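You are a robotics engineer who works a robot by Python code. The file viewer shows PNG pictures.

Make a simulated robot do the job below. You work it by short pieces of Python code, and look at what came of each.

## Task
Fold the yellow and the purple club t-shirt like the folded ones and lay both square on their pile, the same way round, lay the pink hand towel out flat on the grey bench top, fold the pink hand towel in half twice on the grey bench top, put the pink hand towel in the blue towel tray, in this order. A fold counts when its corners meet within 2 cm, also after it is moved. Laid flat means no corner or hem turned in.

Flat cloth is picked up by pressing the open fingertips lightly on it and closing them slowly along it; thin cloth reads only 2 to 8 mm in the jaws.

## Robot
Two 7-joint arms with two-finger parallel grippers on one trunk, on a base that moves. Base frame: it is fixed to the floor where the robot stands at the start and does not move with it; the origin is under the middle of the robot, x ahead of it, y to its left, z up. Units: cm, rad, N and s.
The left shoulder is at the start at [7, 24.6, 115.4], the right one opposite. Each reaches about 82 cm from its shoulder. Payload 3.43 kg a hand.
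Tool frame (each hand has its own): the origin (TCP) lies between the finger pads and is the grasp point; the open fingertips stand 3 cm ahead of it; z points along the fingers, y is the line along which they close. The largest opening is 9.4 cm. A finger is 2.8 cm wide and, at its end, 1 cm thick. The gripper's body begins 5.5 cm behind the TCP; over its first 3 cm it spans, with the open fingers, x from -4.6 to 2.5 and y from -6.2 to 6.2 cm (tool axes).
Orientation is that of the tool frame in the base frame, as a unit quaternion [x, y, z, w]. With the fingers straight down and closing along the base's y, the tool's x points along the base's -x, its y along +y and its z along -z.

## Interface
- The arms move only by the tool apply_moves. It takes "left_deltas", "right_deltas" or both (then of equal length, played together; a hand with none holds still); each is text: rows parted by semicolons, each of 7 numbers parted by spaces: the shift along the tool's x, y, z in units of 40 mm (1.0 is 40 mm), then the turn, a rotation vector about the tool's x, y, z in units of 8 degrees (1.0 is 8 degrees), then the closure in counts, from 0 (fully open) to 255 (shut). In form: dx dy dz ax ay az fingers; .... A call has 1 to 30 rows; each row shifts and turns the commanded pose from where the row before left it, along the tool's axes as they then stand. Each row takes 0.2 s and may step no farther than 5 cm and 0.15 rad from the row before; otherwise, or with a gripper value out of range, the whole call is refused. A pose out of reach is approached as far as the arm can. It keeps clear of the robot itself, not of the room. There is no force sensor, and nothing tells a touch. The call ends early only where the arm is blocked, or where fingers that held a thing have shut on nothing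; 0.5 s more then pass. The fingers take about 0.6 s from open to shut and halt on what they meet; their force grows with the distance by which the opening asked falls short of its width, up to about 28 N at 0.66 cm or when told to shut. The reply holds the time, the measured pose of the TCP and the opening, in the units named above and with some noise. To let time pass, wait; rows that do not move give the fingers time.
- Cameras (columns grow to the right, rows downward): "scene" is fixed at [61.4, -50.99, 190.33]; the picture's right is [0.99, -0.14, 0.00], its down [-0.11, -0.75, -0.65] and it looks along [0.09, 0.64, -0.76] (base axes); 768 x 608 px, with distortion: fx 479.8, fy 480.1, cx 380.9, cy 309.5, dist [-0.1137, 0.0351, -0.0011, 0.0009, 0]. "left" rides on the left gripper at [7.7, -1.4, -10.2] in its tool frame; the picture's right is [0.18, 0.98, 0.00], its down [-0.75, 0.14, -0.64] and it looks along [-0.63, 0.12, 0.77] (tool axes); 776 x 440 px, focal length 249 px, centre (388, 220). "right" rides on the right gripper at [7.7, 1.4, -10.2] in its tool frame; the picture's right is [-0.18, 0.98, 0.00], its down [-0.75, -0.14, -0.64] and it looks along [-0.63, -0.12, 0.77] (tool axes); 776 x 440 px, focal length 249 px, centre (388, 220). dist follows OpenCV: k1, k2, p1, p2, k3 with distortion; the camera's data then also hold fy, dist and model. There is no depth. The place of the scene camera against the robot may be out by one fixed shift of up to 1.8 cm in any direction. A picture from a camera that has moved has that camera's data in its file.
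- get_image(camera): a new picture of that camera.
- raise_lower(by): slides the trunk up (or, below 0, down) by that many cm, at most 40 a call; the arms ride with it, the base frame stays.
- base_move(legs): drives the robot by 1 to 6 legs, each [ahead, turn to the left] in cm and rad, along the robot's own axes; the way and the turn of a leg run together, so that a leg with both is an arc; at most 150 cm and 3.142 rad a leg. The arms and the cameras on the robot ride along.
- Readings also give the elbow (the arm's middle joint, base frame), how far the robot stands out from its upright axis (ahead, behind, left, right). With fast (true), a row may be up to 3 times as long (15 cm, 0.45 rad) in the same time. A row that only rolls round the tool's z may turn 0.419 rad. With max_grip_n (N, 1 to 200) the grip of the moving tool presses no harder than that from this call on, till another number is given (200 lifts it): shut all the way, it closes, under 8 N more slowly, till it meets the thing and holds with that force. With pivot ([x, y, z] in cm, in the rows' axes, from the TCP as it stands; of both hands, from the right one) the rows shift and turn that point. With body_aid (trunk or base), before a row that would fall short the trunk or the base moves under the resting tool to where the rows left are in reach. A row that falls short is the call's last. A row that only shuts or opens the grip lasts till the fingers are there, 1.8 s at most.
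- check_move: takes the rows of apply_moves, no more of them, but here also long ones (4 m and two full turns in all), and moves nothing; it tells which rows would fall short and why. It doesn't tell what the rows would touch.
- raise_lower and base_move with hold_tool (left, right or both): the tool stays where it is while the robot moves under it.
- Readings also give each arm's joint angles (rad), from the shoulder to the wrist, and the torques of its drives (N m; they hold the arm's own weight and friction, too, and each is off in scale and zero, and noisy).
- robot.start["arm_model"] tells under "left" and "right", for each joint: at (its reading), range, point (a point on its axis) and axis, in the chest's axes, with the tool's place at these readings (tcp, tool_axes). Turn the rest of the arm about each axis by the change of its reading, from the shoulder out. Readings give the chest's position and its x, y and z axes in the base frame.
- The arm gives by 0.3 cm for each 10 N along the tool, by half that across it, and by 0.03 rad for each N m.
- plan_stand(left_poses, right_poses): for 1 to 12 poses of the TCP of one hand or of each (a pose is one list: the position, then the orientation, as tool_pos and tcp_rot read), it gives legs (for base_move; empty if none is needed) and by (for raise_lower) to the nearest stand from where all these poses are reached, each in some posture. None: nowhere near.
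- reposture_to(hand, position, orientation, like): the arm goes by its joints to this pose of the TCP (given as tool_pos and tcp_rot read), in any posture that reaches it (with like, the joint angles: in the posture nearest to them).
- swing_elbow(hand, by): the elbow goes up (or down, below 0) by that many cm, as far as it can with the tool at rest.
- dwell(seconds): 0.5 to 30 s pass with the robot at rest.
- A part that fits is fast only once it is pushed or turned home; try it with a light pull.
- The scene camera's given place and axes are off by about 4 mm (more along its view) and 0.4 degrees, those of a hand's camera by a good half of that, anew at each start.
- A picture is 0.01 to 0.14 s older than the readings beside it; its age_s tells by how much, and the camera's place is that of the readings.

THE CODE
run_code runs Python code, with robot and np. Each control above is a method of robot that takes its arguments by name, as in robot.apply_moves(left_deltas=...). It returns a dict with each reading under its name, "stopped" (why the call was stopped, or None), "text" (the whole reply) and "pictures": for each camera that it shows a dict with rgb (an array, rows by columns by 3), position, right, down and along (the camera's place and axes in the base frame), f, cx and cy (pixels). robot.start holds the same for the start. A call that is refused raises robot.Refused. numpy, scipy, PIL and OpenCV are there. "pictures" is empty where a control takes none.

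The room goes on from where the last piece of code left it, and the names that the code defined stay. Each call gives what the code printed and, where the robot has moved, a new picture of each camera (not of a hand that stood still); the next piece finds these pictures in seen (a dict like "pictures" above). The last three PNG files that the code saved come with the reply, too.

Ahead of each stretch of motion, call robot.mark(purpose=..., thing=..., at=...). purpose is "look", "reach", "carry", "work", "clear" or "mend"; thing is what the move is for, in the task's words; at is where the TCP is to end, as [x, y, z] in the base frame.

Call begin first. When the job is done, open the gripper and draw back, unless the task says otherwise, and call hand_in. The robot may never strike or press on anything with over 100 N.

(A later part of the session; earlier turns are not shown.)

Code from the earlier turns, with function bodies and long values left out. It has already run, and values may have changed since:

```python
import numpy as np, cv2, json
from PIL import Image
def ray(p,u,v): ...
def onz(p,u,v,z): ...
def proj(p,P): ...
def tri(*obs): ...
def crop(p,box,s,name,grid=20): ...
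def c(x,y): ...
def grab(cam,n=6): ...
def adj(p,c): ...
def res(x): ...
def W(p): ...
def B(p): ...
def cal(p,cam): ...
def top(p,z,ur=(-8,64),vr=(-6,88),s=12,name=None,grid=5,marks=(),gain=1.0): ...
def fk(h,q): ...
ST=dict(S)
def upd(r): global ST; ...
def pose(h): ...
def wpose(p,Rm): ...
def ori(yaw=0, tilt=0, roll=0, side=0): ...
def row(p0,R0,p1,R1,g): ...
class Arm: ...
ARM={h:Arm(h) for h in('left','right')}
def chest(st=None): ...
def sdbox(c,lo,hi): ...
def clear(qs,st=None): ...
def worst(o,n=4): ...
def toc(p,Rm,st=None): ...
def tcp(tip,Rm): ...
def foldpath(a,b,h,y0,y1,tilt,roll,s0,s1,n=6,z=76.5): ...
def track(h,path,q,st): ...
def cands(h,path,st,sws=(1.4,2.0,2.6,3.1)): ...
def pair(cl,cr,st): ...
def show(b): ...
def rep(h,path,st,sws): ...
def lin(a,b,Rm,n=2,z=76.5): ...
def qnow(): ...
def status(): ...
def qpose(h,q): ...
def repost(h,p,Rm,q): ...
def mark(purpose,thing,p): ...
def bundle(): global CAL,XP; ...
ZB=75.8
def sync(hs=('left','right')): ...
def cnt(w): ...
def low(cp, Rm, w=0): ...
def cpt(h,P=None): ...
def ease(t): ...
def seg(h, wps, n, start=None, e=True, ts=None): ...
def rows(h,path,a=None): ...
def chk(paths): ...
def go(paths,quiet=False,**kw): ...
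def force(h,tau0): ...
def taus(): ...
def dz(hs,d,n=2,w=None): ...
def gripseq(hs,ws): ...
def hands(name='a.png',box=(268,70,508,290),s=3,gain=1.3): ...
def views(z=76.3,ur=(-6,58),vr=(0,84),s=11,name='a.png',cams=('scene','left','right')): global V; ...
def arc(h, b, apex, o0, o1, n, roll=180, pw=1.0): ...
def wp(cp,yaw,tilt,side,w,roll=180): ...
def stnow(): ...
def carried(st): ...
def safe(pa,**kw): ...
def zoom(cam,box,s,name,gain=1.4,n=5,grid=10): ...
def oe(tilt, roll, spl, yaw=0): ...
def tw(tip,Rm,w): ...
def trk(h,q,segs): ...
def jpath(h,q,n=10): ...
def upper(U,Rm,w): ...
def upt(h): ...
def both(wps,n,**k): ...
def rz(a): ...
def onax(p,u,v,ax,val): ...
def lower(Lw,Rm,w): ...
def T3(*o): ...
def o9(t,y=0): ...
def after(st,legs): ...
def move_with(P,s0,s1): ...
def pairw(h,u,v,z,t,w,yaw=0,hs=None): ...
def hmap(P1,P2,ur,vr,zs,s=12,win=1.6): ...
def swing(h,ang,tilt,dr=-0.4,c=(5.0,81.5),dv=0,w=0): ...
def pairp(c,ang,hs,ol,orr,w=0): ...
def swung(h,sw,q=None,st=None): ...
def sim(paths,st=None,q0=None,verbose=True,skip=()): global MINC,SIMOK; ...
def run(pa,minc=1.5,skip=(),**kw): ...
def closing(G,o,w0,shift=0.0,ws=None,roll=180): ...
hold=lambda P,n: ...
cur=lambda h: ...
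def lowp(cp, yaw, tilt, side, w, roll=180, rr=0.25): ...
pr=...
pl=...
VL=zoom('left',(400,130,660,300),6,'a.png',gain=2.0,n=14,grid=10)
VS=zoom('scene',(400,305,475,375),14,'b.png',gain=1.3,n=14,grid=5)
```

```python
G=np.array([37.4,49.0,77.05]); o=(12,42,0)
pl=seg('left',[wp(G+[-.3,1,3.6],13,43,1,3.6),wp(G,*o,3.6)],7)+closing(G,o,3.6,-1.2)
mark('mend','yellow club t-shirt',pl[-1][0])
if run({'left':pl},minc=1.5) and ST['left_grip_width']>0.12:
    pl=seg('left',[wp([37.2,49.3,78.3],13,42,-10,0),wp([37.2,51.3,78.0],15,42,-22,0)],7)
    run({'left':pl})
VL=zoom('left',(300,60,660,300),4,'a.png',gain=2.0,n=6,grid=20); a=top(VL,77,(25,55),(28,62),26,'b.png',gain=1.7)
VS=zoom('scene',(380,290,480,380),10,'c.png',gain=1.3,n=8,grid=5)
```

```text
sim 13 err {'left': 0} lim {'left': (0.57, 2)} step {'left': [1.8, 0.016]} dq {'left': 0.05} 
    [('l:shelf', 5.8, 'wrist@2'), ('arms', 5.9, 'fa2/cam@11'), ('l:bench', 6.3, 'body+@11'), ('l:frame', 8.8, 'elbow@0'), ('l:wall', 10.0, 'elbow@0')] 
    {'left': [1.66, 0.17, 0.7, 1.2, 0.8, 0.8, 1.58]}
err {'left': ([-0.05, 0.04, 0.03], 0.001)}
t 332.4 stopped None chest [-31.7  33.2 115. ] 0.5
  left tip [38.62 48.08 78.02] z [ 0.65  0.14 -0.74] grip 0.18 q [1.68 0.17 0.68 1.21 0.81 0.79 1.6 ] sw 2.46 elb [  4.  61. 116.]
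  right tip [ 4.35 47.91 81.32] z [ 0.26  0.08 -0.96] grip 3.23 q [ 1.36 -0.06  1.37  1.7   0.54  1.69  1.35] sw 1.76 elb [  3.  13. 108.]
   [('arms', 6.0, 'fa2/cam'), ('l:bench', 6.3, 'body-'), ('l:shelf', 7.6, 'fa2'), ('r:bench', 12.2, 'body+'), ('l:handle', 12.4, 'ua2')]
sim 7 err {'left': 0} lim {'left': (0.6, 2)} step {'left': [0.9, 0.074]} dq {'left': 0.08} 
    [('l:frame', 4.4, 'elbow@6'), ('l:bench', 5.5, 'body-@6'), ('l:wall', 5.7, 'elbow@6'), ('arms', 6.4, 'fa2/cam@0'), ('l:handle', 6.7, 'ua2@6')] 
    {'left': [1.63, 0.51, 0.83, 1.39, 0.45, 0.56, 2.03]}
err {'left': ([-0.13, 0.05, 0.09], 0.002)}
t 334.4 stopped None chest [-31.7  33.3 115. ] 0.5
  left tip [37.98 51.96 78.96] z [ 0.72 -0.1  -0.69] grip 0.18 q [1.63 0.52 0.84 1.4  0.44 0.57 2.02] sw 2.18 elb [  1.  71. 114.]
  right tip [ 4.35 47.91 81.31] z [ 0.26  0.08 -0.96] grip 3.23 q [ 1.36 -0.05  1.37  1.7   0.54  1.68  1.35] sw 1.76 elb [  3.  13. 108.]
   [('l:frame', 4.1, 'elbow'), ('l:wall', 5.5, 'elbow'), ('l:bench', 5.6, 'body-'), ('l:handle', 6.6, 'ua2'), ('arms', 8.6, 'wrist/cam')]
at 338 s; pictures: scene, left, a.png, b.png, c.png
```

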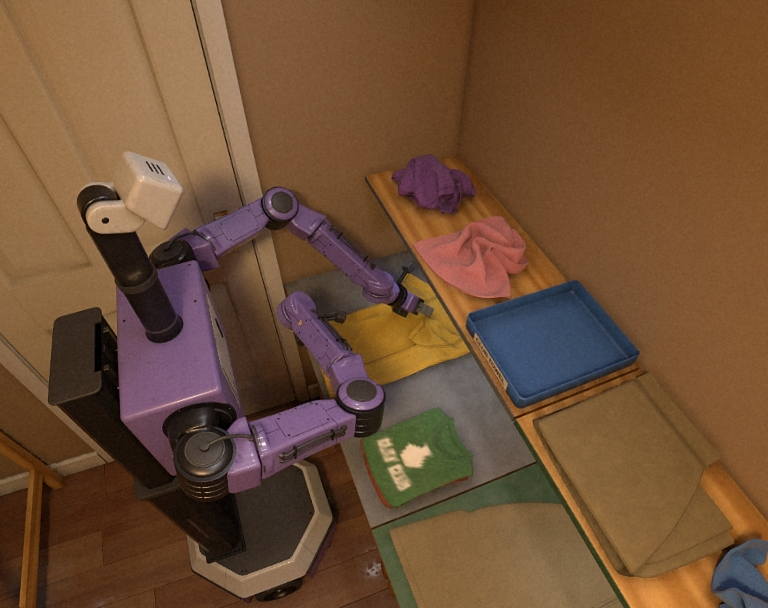

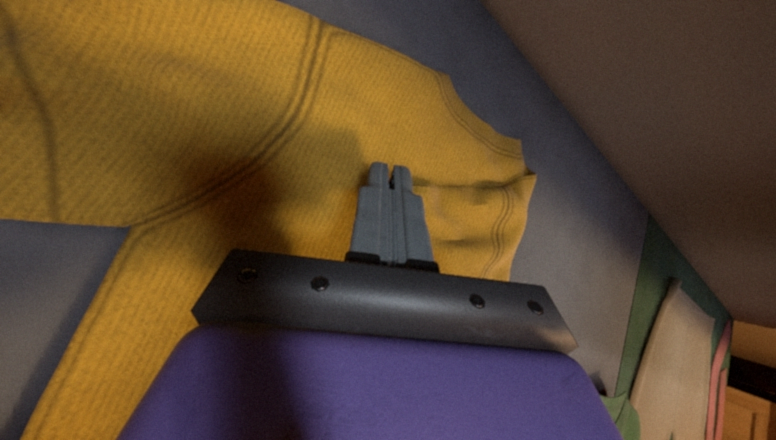

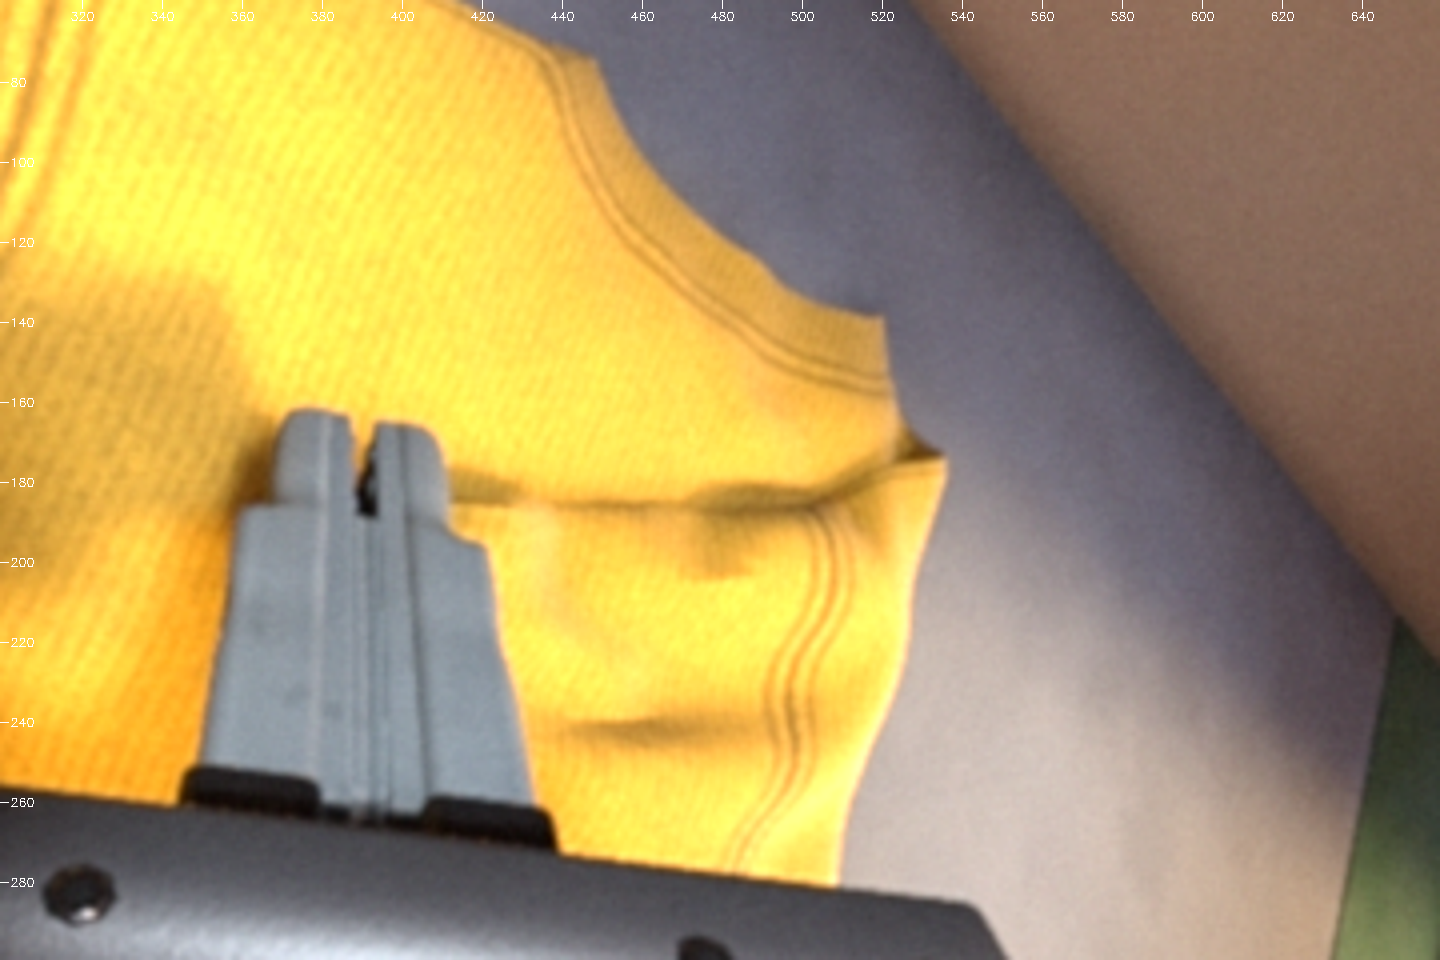

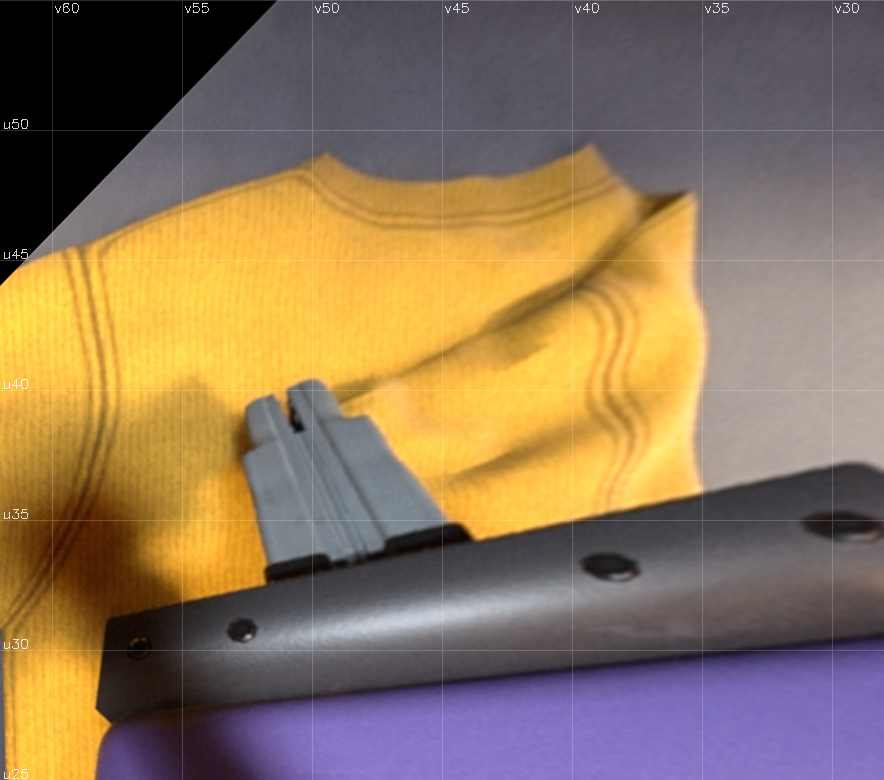

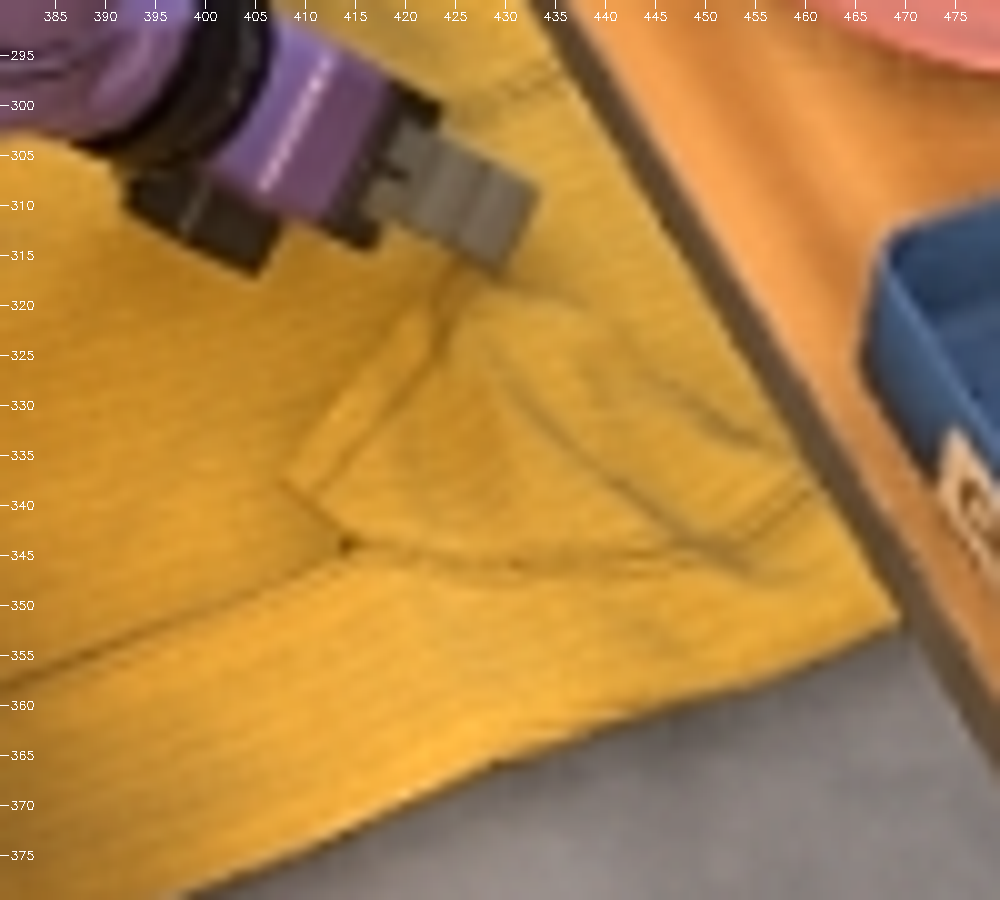

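```python
pl=seg('left',[wp([37.3,51.6,77.9],15,42,-18,2.2),wp([37.3,52.8,77.6],15,42,-8,2.2),wp([37.3,55,77.5],15,42,-2,2.2),wp([36.5,59,81],17,43,2,3.6)],11,ts=[0,.2,.42,.65,1],e=False)
mark('clear','yellow club t-shirt',pl[-1][0]); run({'left':pl})
s0=stnow()
GL=np.array([36.4,68.4,ZB]); oL=(24,42,0); GRr=np.array([2.7,59.4,ZB]); oR=(3,15,0)
for dth in (7,11):
    s1=after(s0,[[0,np.radians(dth)]]); cs=carried(s1); print(dth,{h:cpt(h,cs[h][:2]).round(1).tolist() for h in ARM})
    pl=seg('left',[wp(GL+[0,0,2],*oL,4.2),wp(GL,*oL,4.2)],8,start=cs['left']); pr=seg('right',[wp(GRr+[0,0,2],*oR,4.2),wp(GRr,*oR,4.2)],8,start=cs['right'])
    q1=sim({'left':pl,'right':pr},s1,qnow())
    pl=seg('left',[wp([36.5,54,ZB+9.5],5,42,10,0),wp([36.5,40.5,ZB+2.8],-15,42,25,0)],14,start=pl[-1]); pr=seg('right',[wp([2.7,53,ZB+4.8],0,15,15,0),wp([2.7,48,ZB+2],0,15,32,0)],14,start=pr[-1])
    sim({'left':pl,'right':pr},s1,q1)
```

```text
sim 11 err {'left': 0.01} lim {'left': (0.74, 2)} step {'left': [1.8, 0.072]} dq {'left': 0.07} 
    [('l:frame', 4.9, 'elbow@0'), ('l:shelf', 5.6, 'wrist@10'), ('l:bench', 5.6, 'body-@0'), ('l:wall', 6.2, 'elbow@0'), ('l:handle', 7.0, 'ua2@0')] 
    {'left': [1.85, 0.39, 0.58, 1.42, 0.76, 0.8, 1.62]}
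err {'left': ([-0.17, 0.07, 0.01], 0.003)}
t 340.8 stopped None chest [-31.7  33.3 115.1] 0.5
  left tip [37.32 59.33 81.97] z [ 0.65  0.22 -0.73] grip 3.56 q [1.86 0.39 0.58 1.43 0.76 0.79 1.62] sw 2.45 elb [  2.  68. 120.]
  right tip [ 4.33 47.95 81.3 ] z [ 0.26  0.08 -0.96] grip 3.23 q [ 1.35 -0.06  1.37  1.7   0.54  1.68  1.35] sw 1.76 elb [  3.  13. 108.]
   [('l:shelf', 5.7, 'wrist'), ('l:frame', 7.0, 'elbow'), ('l:wall', 8.3, 'elbow'), ('arms', 9.7, 'wrist/cam'), ('l:bench', 10.1, 'body+')]
7 {'left': [32.9, 67.1, 81.0], 'right': [0.9, 52.1, 80.8]}
sim 8 err {'left': 0.01, 'right': 0} lim {'left': (0.72, 2), 'right': (0.0, 2)} step {'left': [1.2, 0.009], 'right': [1.9, 0.022]} dq {'left': 0.07, 'right': 0.11} 
    [('l:frame', 2.8, 'elbow@0'), ('l:wall', 4.7, 'elbow@0'), ('l:bench', 5.0, 'body-@7'), ('l:handle', 6.0, 'elbow@7'), ('l:shelf', 6.8, 'wrist@2')] 
    {'left': [1.63, 0.32, 0.63, 1.09, 0.89, 0.64, 1.53], 'right': [1.23, -0.4, 1.32, 1.12, 0.58, 1.63, 1.23]}
sim 14 err {'left': 0, 'right': 0} lim {'left': (0.15, 2), 'right': (0.04, 2)} step {'left': [2.9, 0.082], 'right': [1.4, 0.058]} dq {'left': 0.07, 'right': 0.1} 
    [('l:shelf', 2.4, 'wrist@6'), ('l:frame', 4.6, 'elbow@0'), ('l:bench', 5.8, 'body+@13'), ('r:bench', 6.1, 'body+@13'), ('arms', 6.2, 'fa3/cam@13')] 
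    {'left': [1.65, -0.25, 0.59, 0.99, 0.92, 0.8, 1.05], 'right': [1.07, 0.42, 1.41, 2.02, 0.22, 1.19, 1.7]}
11 {'left': [30.3, 71.6, 81.0], 'right': [-0.4, 54.4, 80.8]}
sim 8 err {'left': 0, 'right': 0} lim {'left': (0.61, 2), 'right': (0.09, 2)} step {'left': [1.7, 0.016], 'right': [1.5, 0.033]} dq {'left': 0.09, 'right': 0.1} 
    [('l:frame', 1.3, 'elbow@0'), ('l:wall', 3.2, 'elbow@0'), ('l:handle', 4.8, 'elbow@7'), ('l:bench', 5.0, 'body-@7'), ('arms', 6.0, 'fa0/wrist@6')] 
    {'left': [1.58, 0.21, 0.68, 0.96, 0.99, 0.63, 1.4], 'right': [1.25, -0.31, 1.32, 1.2, 0.57, 1.65, 1.29]}
sim 14 err {'left': 0, 'right': 0} lim {'left': (0.07, 2), 'right': (0.12, 2)} step {'left': [2.9, 0.082], 'right': [1.4, 0.058]} dq {'left': 0.07, 'right': 0.09} 
    [('l:shelf', 2.4, 'wrist@6'), ('l:handle', 5.4, 'elbow@0'), ('l:frame', 5.5, 'elbow@0'), ('arms', 5.7, 'fa3/cam@13'), ('l:bench', 5.8, 'body+@13')] 
    {'left': [1.58, -0.33, 0.61, 0.84, 0.98, 0.78, 0.93], 'right': [1.07, 0.5, 1.4, 2.08, 0.18, 1.21, 1.76]}
at 341 s; pictures: scene, left
```

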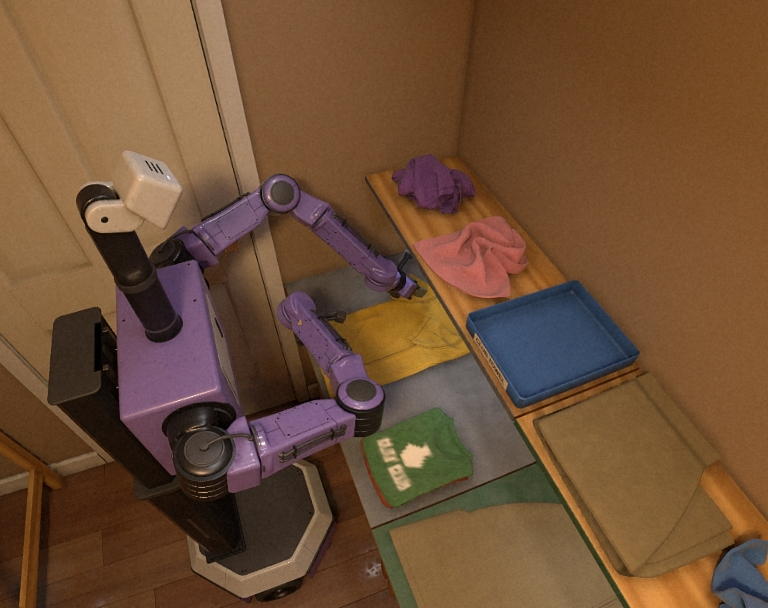

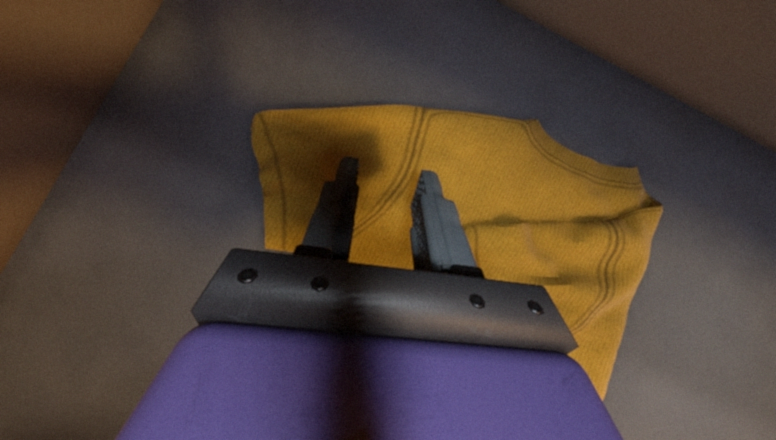

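```python
GL=np.array([37.3,69.1,ZB]); oL=(26,42,0); GRr=np.array([2.9,59.6,ZB]); oR=(3,15,0)
mark('reach','yellow club t-shirt',GL+[0,0,3])
upd(robot.base_move(legs=[[0,np.radians(8.3)]])); upd(robot.dwell(seconds=0.5)); sync()
pl=seg('left',[wp(GL+[0,0,2.2],*oL,3.6)],7); pr=seg('right',[wp(GRr+[0,0,2.2],*oR,4.0)],7)
if run({'left':pl,'right':pr},minc=1.5):
    V={k:cal(grab(k,5),k) for k in ('left','right')}
    a=top(V['left'],76.4,(26,52),(48,78),26,grid=2,gain=1.9); b=top(V['right'],76.2,(-4,22),(32,66),26,grid=2,gain=1.4)
    Image.fromarray(np.hstack([a,b])).save('a.png')
```

```text
sim 7 err {'left': 0, 'right': 0} lim {'left': (0.68, 2), 'right': (0.04, 2)} step {'left': [1.2, 0.007], 'right': [1.5, 0.024]} dq {'left': 0.07, 'right': 0.1} 
    [('l:frame', 2.0, 'elbow@0'), ('l:wall', 3.9, 'elbow@0'), ('l:handle', 6.1, 'elbow@6'), ('arms', 6.4, 'elbow/wrist@6'), ('l:bench', 7.2, 'body+@6')] 
    {'left': [1.64, 0.28, 0.66, 1.02, 1.0, 0.67, 1.4], 'right': [1.29, -0.36, 1.35, 1.18, 0.59, 1.68, 1.24]}
err {'left': ([-0.06, -0.02, -0.03], 0.002), 'right': ([-0.02, -0.08, 0.01], 0.008)}
t 344.6 stopped None chest [-31.7  33.3 115.1] 9.0
  left tip [38.17 69.54 78.91] z [ 0.6   0.29 -0.74] grip 3.56 q [1.64 0.29 0.66 1.03 0.99 0.67 1.41] sw 2.42 elb [ -2.  69. 115.]
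  right tip [ 4.22 59.61 78.37] z [ 0.26  0.02 -0.97] grip 3.84 q [ 1.29 -0.36  1.35  1.19  0.6   1.68  1.24] sw 1.76 elb [  2.  27. 107.]
   [('l:frame', 4.7, 'elbow'), ('l:handle', 6.0, 'elbow'), ('arms', 6.6, 'elbow/wrist'), ('l:wall', 6.6, 'elbow'), ('l:bench', 7.2, 'body+')]
at 345 s; pictures: scene, right, left, a.png
```

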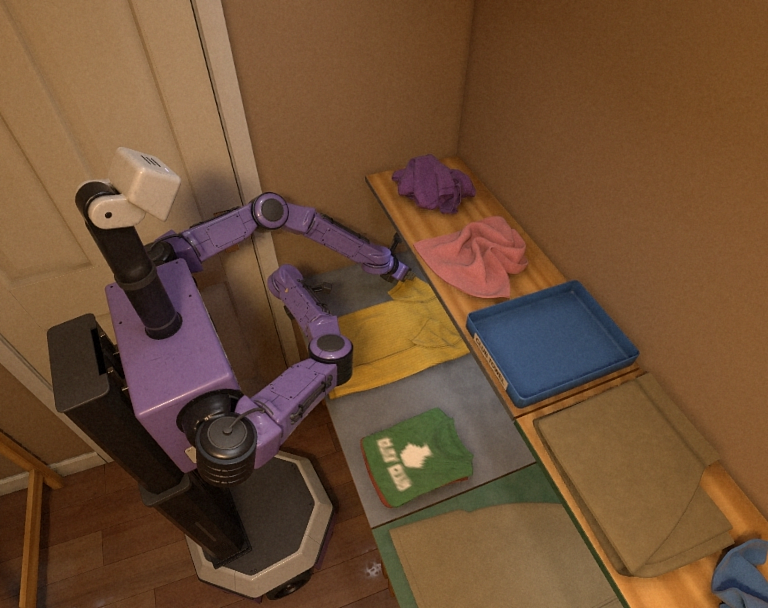

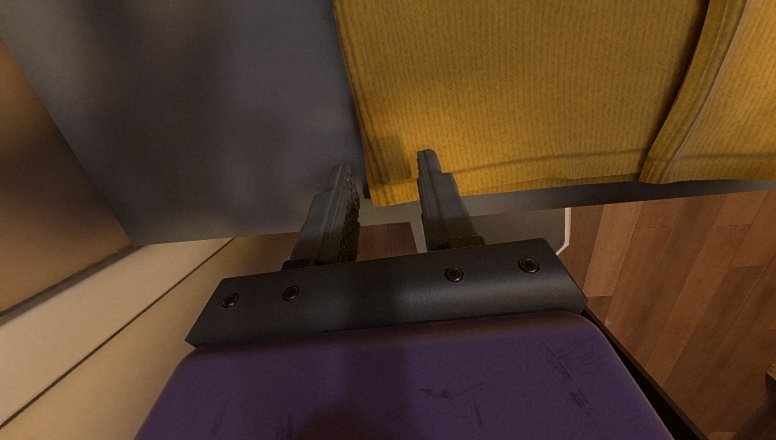

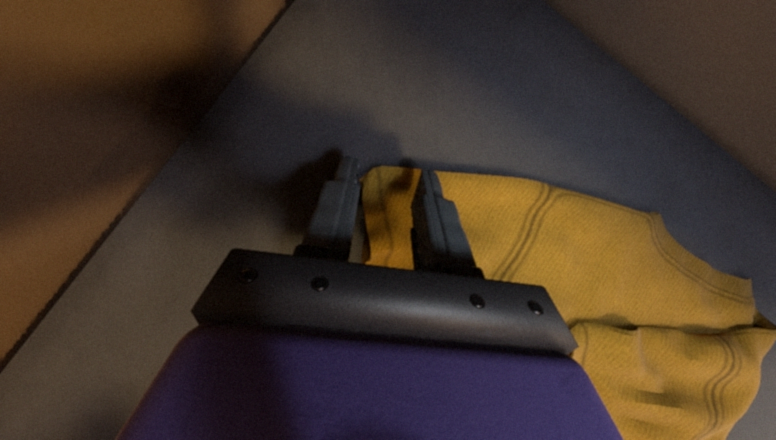

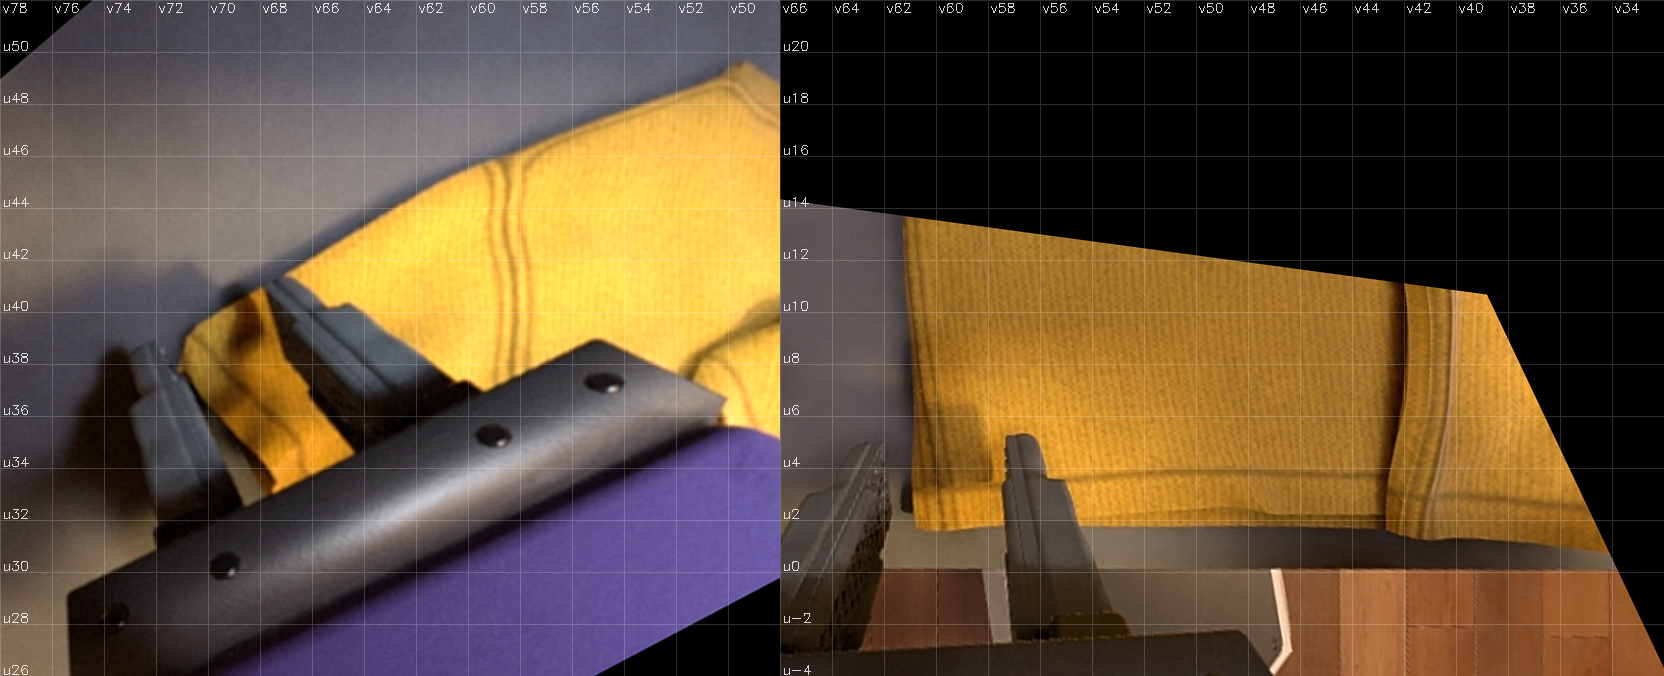

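```python
GL=np.array([37.0,69.0,ZB])
pl=seg('left',[wp(GL,*oL,3.6)],3)+closing(GL,oL,3.6,-1.4,ws=[3.1,2.6,2.1,1.6,1.1,.5,.5]); pr=seg('right',[wp(GRr,*oR,4.0)],3)+closing(GRr,oR,4.0,-1.6,ws=[3.4,2.8,2.2,1.6,1.1,.5,.5])
r=run({'left':pl,'right':pr},minc=1.0)
print({h:cpt(h).round(2) for h in ARM})
if r and min(ST['left_grip_width'],ST['right_grip_width'])>0.15:
    pa={'left':arc('left',[37.3,41.0,ZB+3.0],ZB+9.5,oL,(-12,42,25),20),'right':arc('right',[2.9,48.4,ZB+2.0],ZB+4.8,oR,(0,15,32),20)}
    mark('work','yellow club t-shirt',pa['left'][-1][0])
    if run(pa,minc=1.0): views(76.9,(-2,58),(15,80),14)
```

```text
sim 10 err {'left': 0.01, 'right': 0} lim {'left': (0.63, 2), 'right': (0.02, 2)} step {'left': [1.0, 0], 'right': [0.9, 0]} dq {'left': 0.02, 'right': 0.02} 
    [('l:frame', 4.9, 'elbow@0'), ('l:bench', 5.0, 'body-@3'), ('l:handle', 5.5, 'elbow@2'), ('arms', 6.5, 'elbow/wrist@0'), ('l:wall', 6.8, 'elbow@0')] 
    {'left': [1.57, 0.23, 0.68, 0.94, 1.0, 0.66, 1.42], 'right': [1.25, -0.31, 1.32, 1.22, 0.57, 1.65, 1.27]}
err {'left': ([-0.03, 0.06, 0.39], 0.01), 'right': ([-0.11, 0.11, 0.32], 0.004)}
t 347.0 stopped None chest [-31.8  33.2 115.1] 9.0
  left tip [38.52 68.28 77.14] z [ 0.6   0.3  -0.74] grip 0.39 q [1.58 0.23 0.68 0.94 1.   0.68 1.41] sw 2.43 elb [ -1.  68. 113.]
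  right tip [ 4.23 58.19 76.49] z [ 0.26  0.02 -0.96] grip 0.34 q [ 1.26 -0.32  1.32  1.23  0.57  1.65  1.27] sw 1.75 elb [  2.  26. 106.]
   [('l:bench', 5.4, 'body+'), ('l:handle', 6.1, 'elbow'), ('l:frame', 6.4, 'elbow'), ('arms', 6.5, 'elbow/wrist'), ('r:bench', 7.6, 'body+')]
{'left': array([37.59, 67.83, 76.2 ]), 'right': array([ 2.88, 58.11, 76.12])}
sim 20 err {'left': 0, 'right': 0.01} lim {'left': (0.11, 2), 'right': (0.1, 2)} step {'left': [2.3, 0.066], 'right': [1.0, 0.047]} dq {'left': 0.05, 'right': 0.07} 
    [('l:shelf', 1.7, 'wrist@9'), ('l:bench', 5.9, 'body+@0'), ('r:bench', 6.1, 'body+@19'), ('l:frame', 6.2, 'elbow@1'), ('l:handle', 6.2, 'elbow@0')] 
    {'left': [1.58, -0.29, 0.61, 0.84, 0.98, 0.82, 0.94], 'right': [1.06, 0.44, 1.42, 2.02, 0.21, 1.2, 1.71]}
err {'left': ([-0.02, -0.07, -0.02], 0.003), 'right': ([0.02, 0.04, -0.0], 0.004)}
t 351.4 stopped None chest [-31.7  33.3 115.3] 9.0
  left tip [38.21 40.33 79.63] z [ 0.72  0.17 -0.67] grip 0.36 q [ 1.56 -0.27  0.67  0.85  0.91  0.86  0.93] sw 2.57 elb [ -0.  54. 113.]
  right tip [ 4.27 48.25 78.11] z [ 0.26  0.51 -0.82] grip 0.34 q [1.06 0.44 1.41 2.02 0.21 1.19 1.71] sw 1.5 elb [  4.   4. 102.]
   [('l:bench', 6.0, 'body+'), ('r:bench', 6.1, 'body+'), ('arms', 6.5, 'fa3/cam'), ('l:shelf', 9.2, 'wrist'), ('l:handle', 12.5, 'sh')]
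at 352 s; pictures: scene, right, left, a.png, b.png, c.png
```

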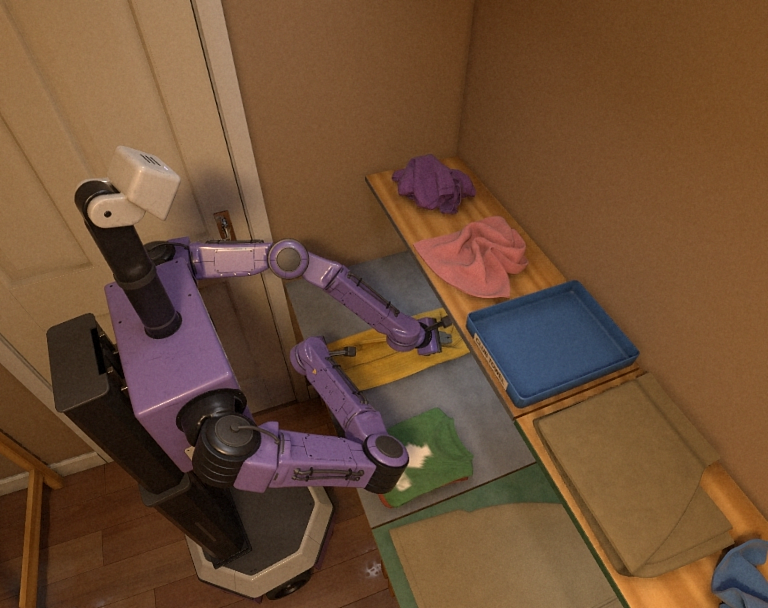

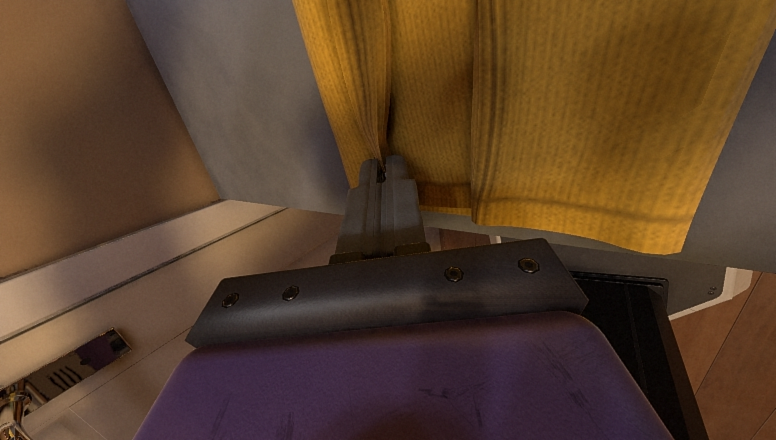

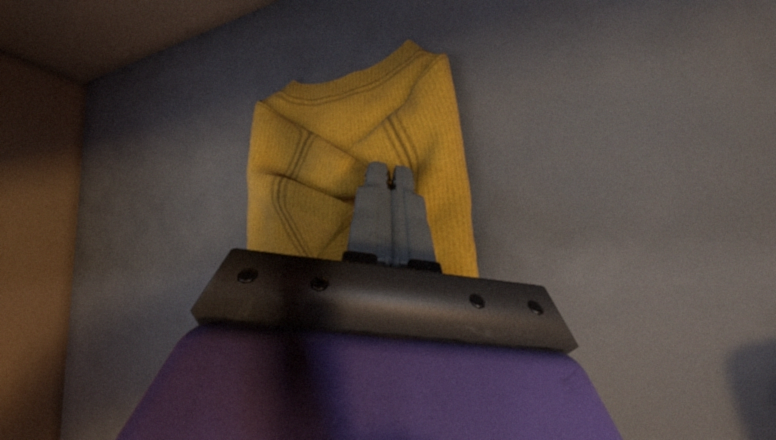

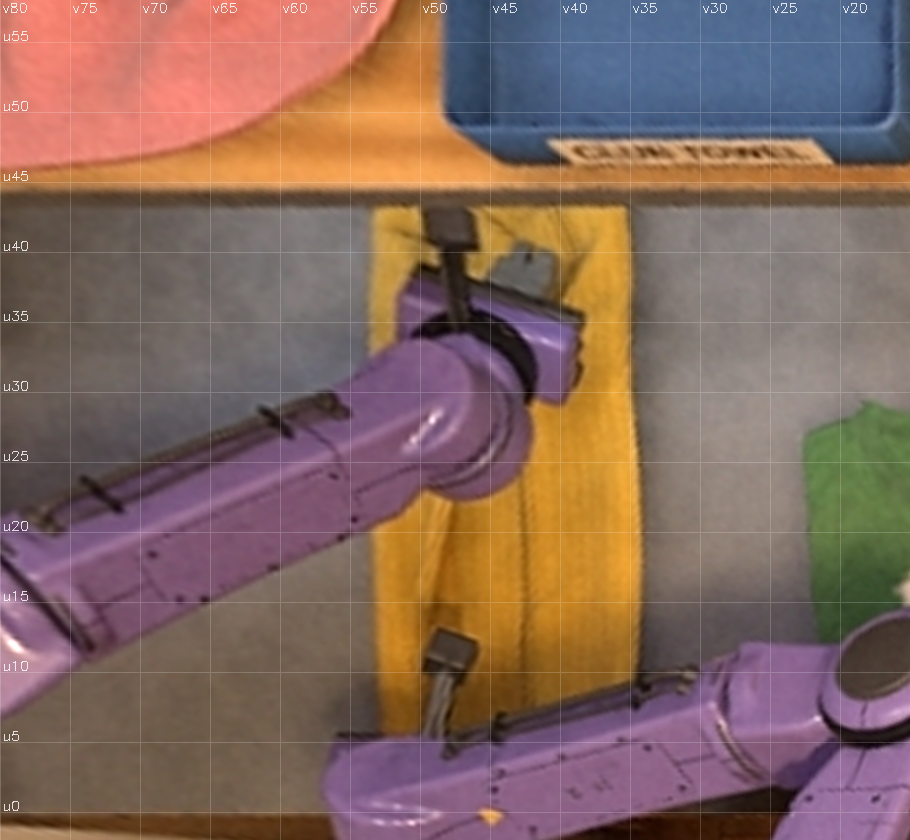

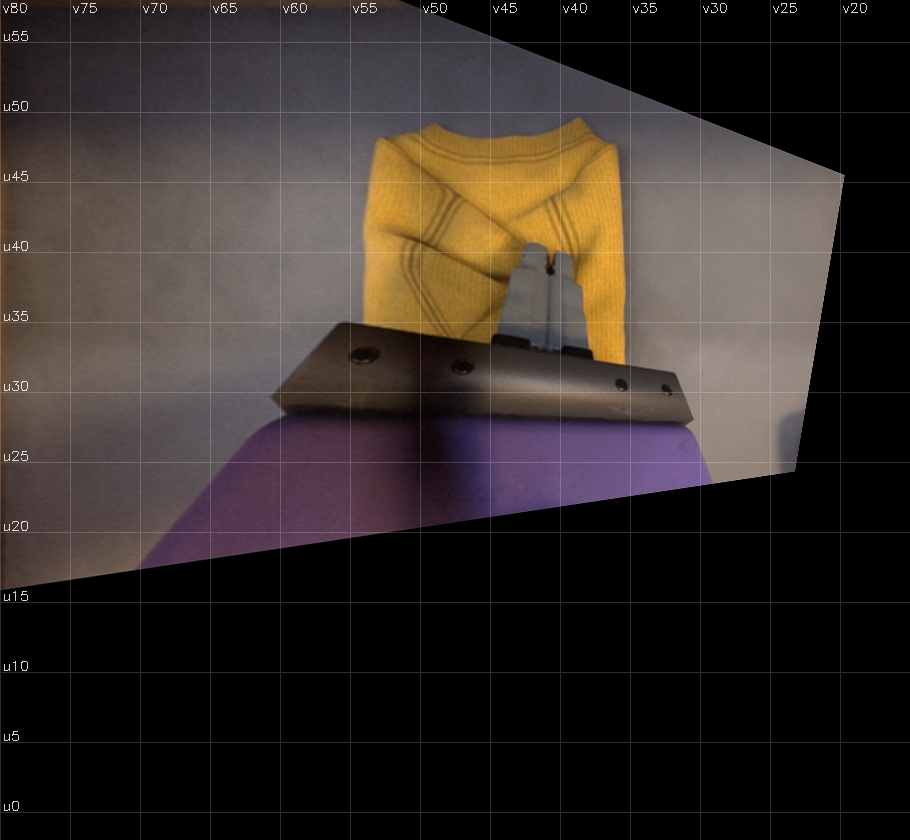

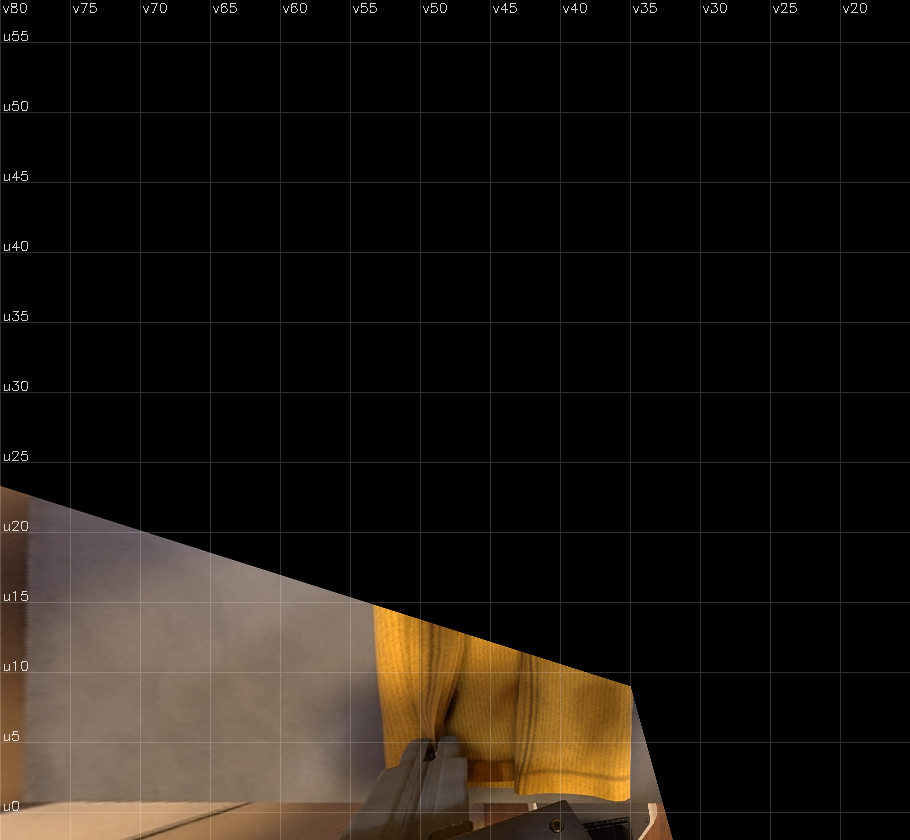

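```python
pr=seg('right',[wp([2.9,49.0,ZB+1.9],0,15,32,0)],2)
pr+=seg('right',[wp([2.9,48.6,ZB+2.0],0,13,22,2.2),wp([2.9,48.3,ZB+1.5],0,10,5,2.2),wp([2.9,47,ZB+1.35],0,10,0,2.2),wp([2.9,43.3,ZB+1.35],0,10,0,2.2),wp([3.2,42,ZB+6],0,18,0,3)],16,start=pr[-1],ts=[0,.2,.38,.5,.78,1],e=False)
pl=seg('left',[wp([37.3,40.2,ZB+2.8],-12,42,25,0)],2)
pl+=seg('left',[wp([37.3,39.4,ZB+2.8],-13,42,20,2.2),wp([37.3,38.4,ZB+2.4],-14,42,12,2.2),wp([37.3,37,ZB+2.2],-15,42,8,2.2),wp([37.3,34,ZB+2.1],-18,42,5,2.2),wp([33,37,ZB+7],-15,44,0,3)],16,start=pl[-1],ts=[0,.2,.38,.5,.72,1],e=False)
mark('work','yellow club t-shirt',pl[-1][0])
if run({'left':pl,'right':pr},minc=1.5): views(77,(-2,58),(20,70),16)
```

```text
sim 18 err {'left': 0.01, 'right': 0} lim {'left': (0.11, 2), 'right': (0.48, 2)} step {'left': [2.6, 0.049], 'right': [1.9, 0.105]} dq {'left': 0.15, 'right': 0.08} 
    [('arms', 2.2, 'fa0/wrist@11'), ('l:bench', 5.8, 'body+@1'), ('r:bench', 6.0, 'body+@1'), ('l:shelf', 6.7, 'cam@17'), ('l:pile', 9.8, 'body+@12')] 
    {'left': [1.71, 0.03, 0.88, 1.29, 0.81, 0.63, 1.27], 'right': [1.46, 0.22, 1.29, 2.0, 0.5, 1.78, 1.47]}
err {'left': ([0.05, -0.05, 0.02], 0.004), 'right': ([0.04, -0.06, 0.0], 0.002)}
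t 355.9 stopped None chest [-31.7  33.3 115.3] 9.0
  left tip [34.03 36.7  83.79] z [ 0.67 -0.18 -0.72] grip 3.02 q [1.7  0.04 0.9  1.29 0.79 0.65 1.26] sw 2.33 elb [  0.  62. 117.]
  right tip [ 4.57 41.95 82.24] z [ 0.31  0.   -0.95] grip 3.0 q [1.46 0.22 1.29 2.   0.51 1.77 1.47] sw 1.84 elb [  8.  11. 111.]
   [('arms', 3.9, 'wrist/cam'), ('l:shelf', 6.6, 'cam'), ('l:bench', 11.8, 'body+'), ('l:handle', 12.1, 'ua2'), ('l:frame', 12.4, 'elbow')]
at 356 s; pictures: scene, right, left, a.png, b.png, c.png
```

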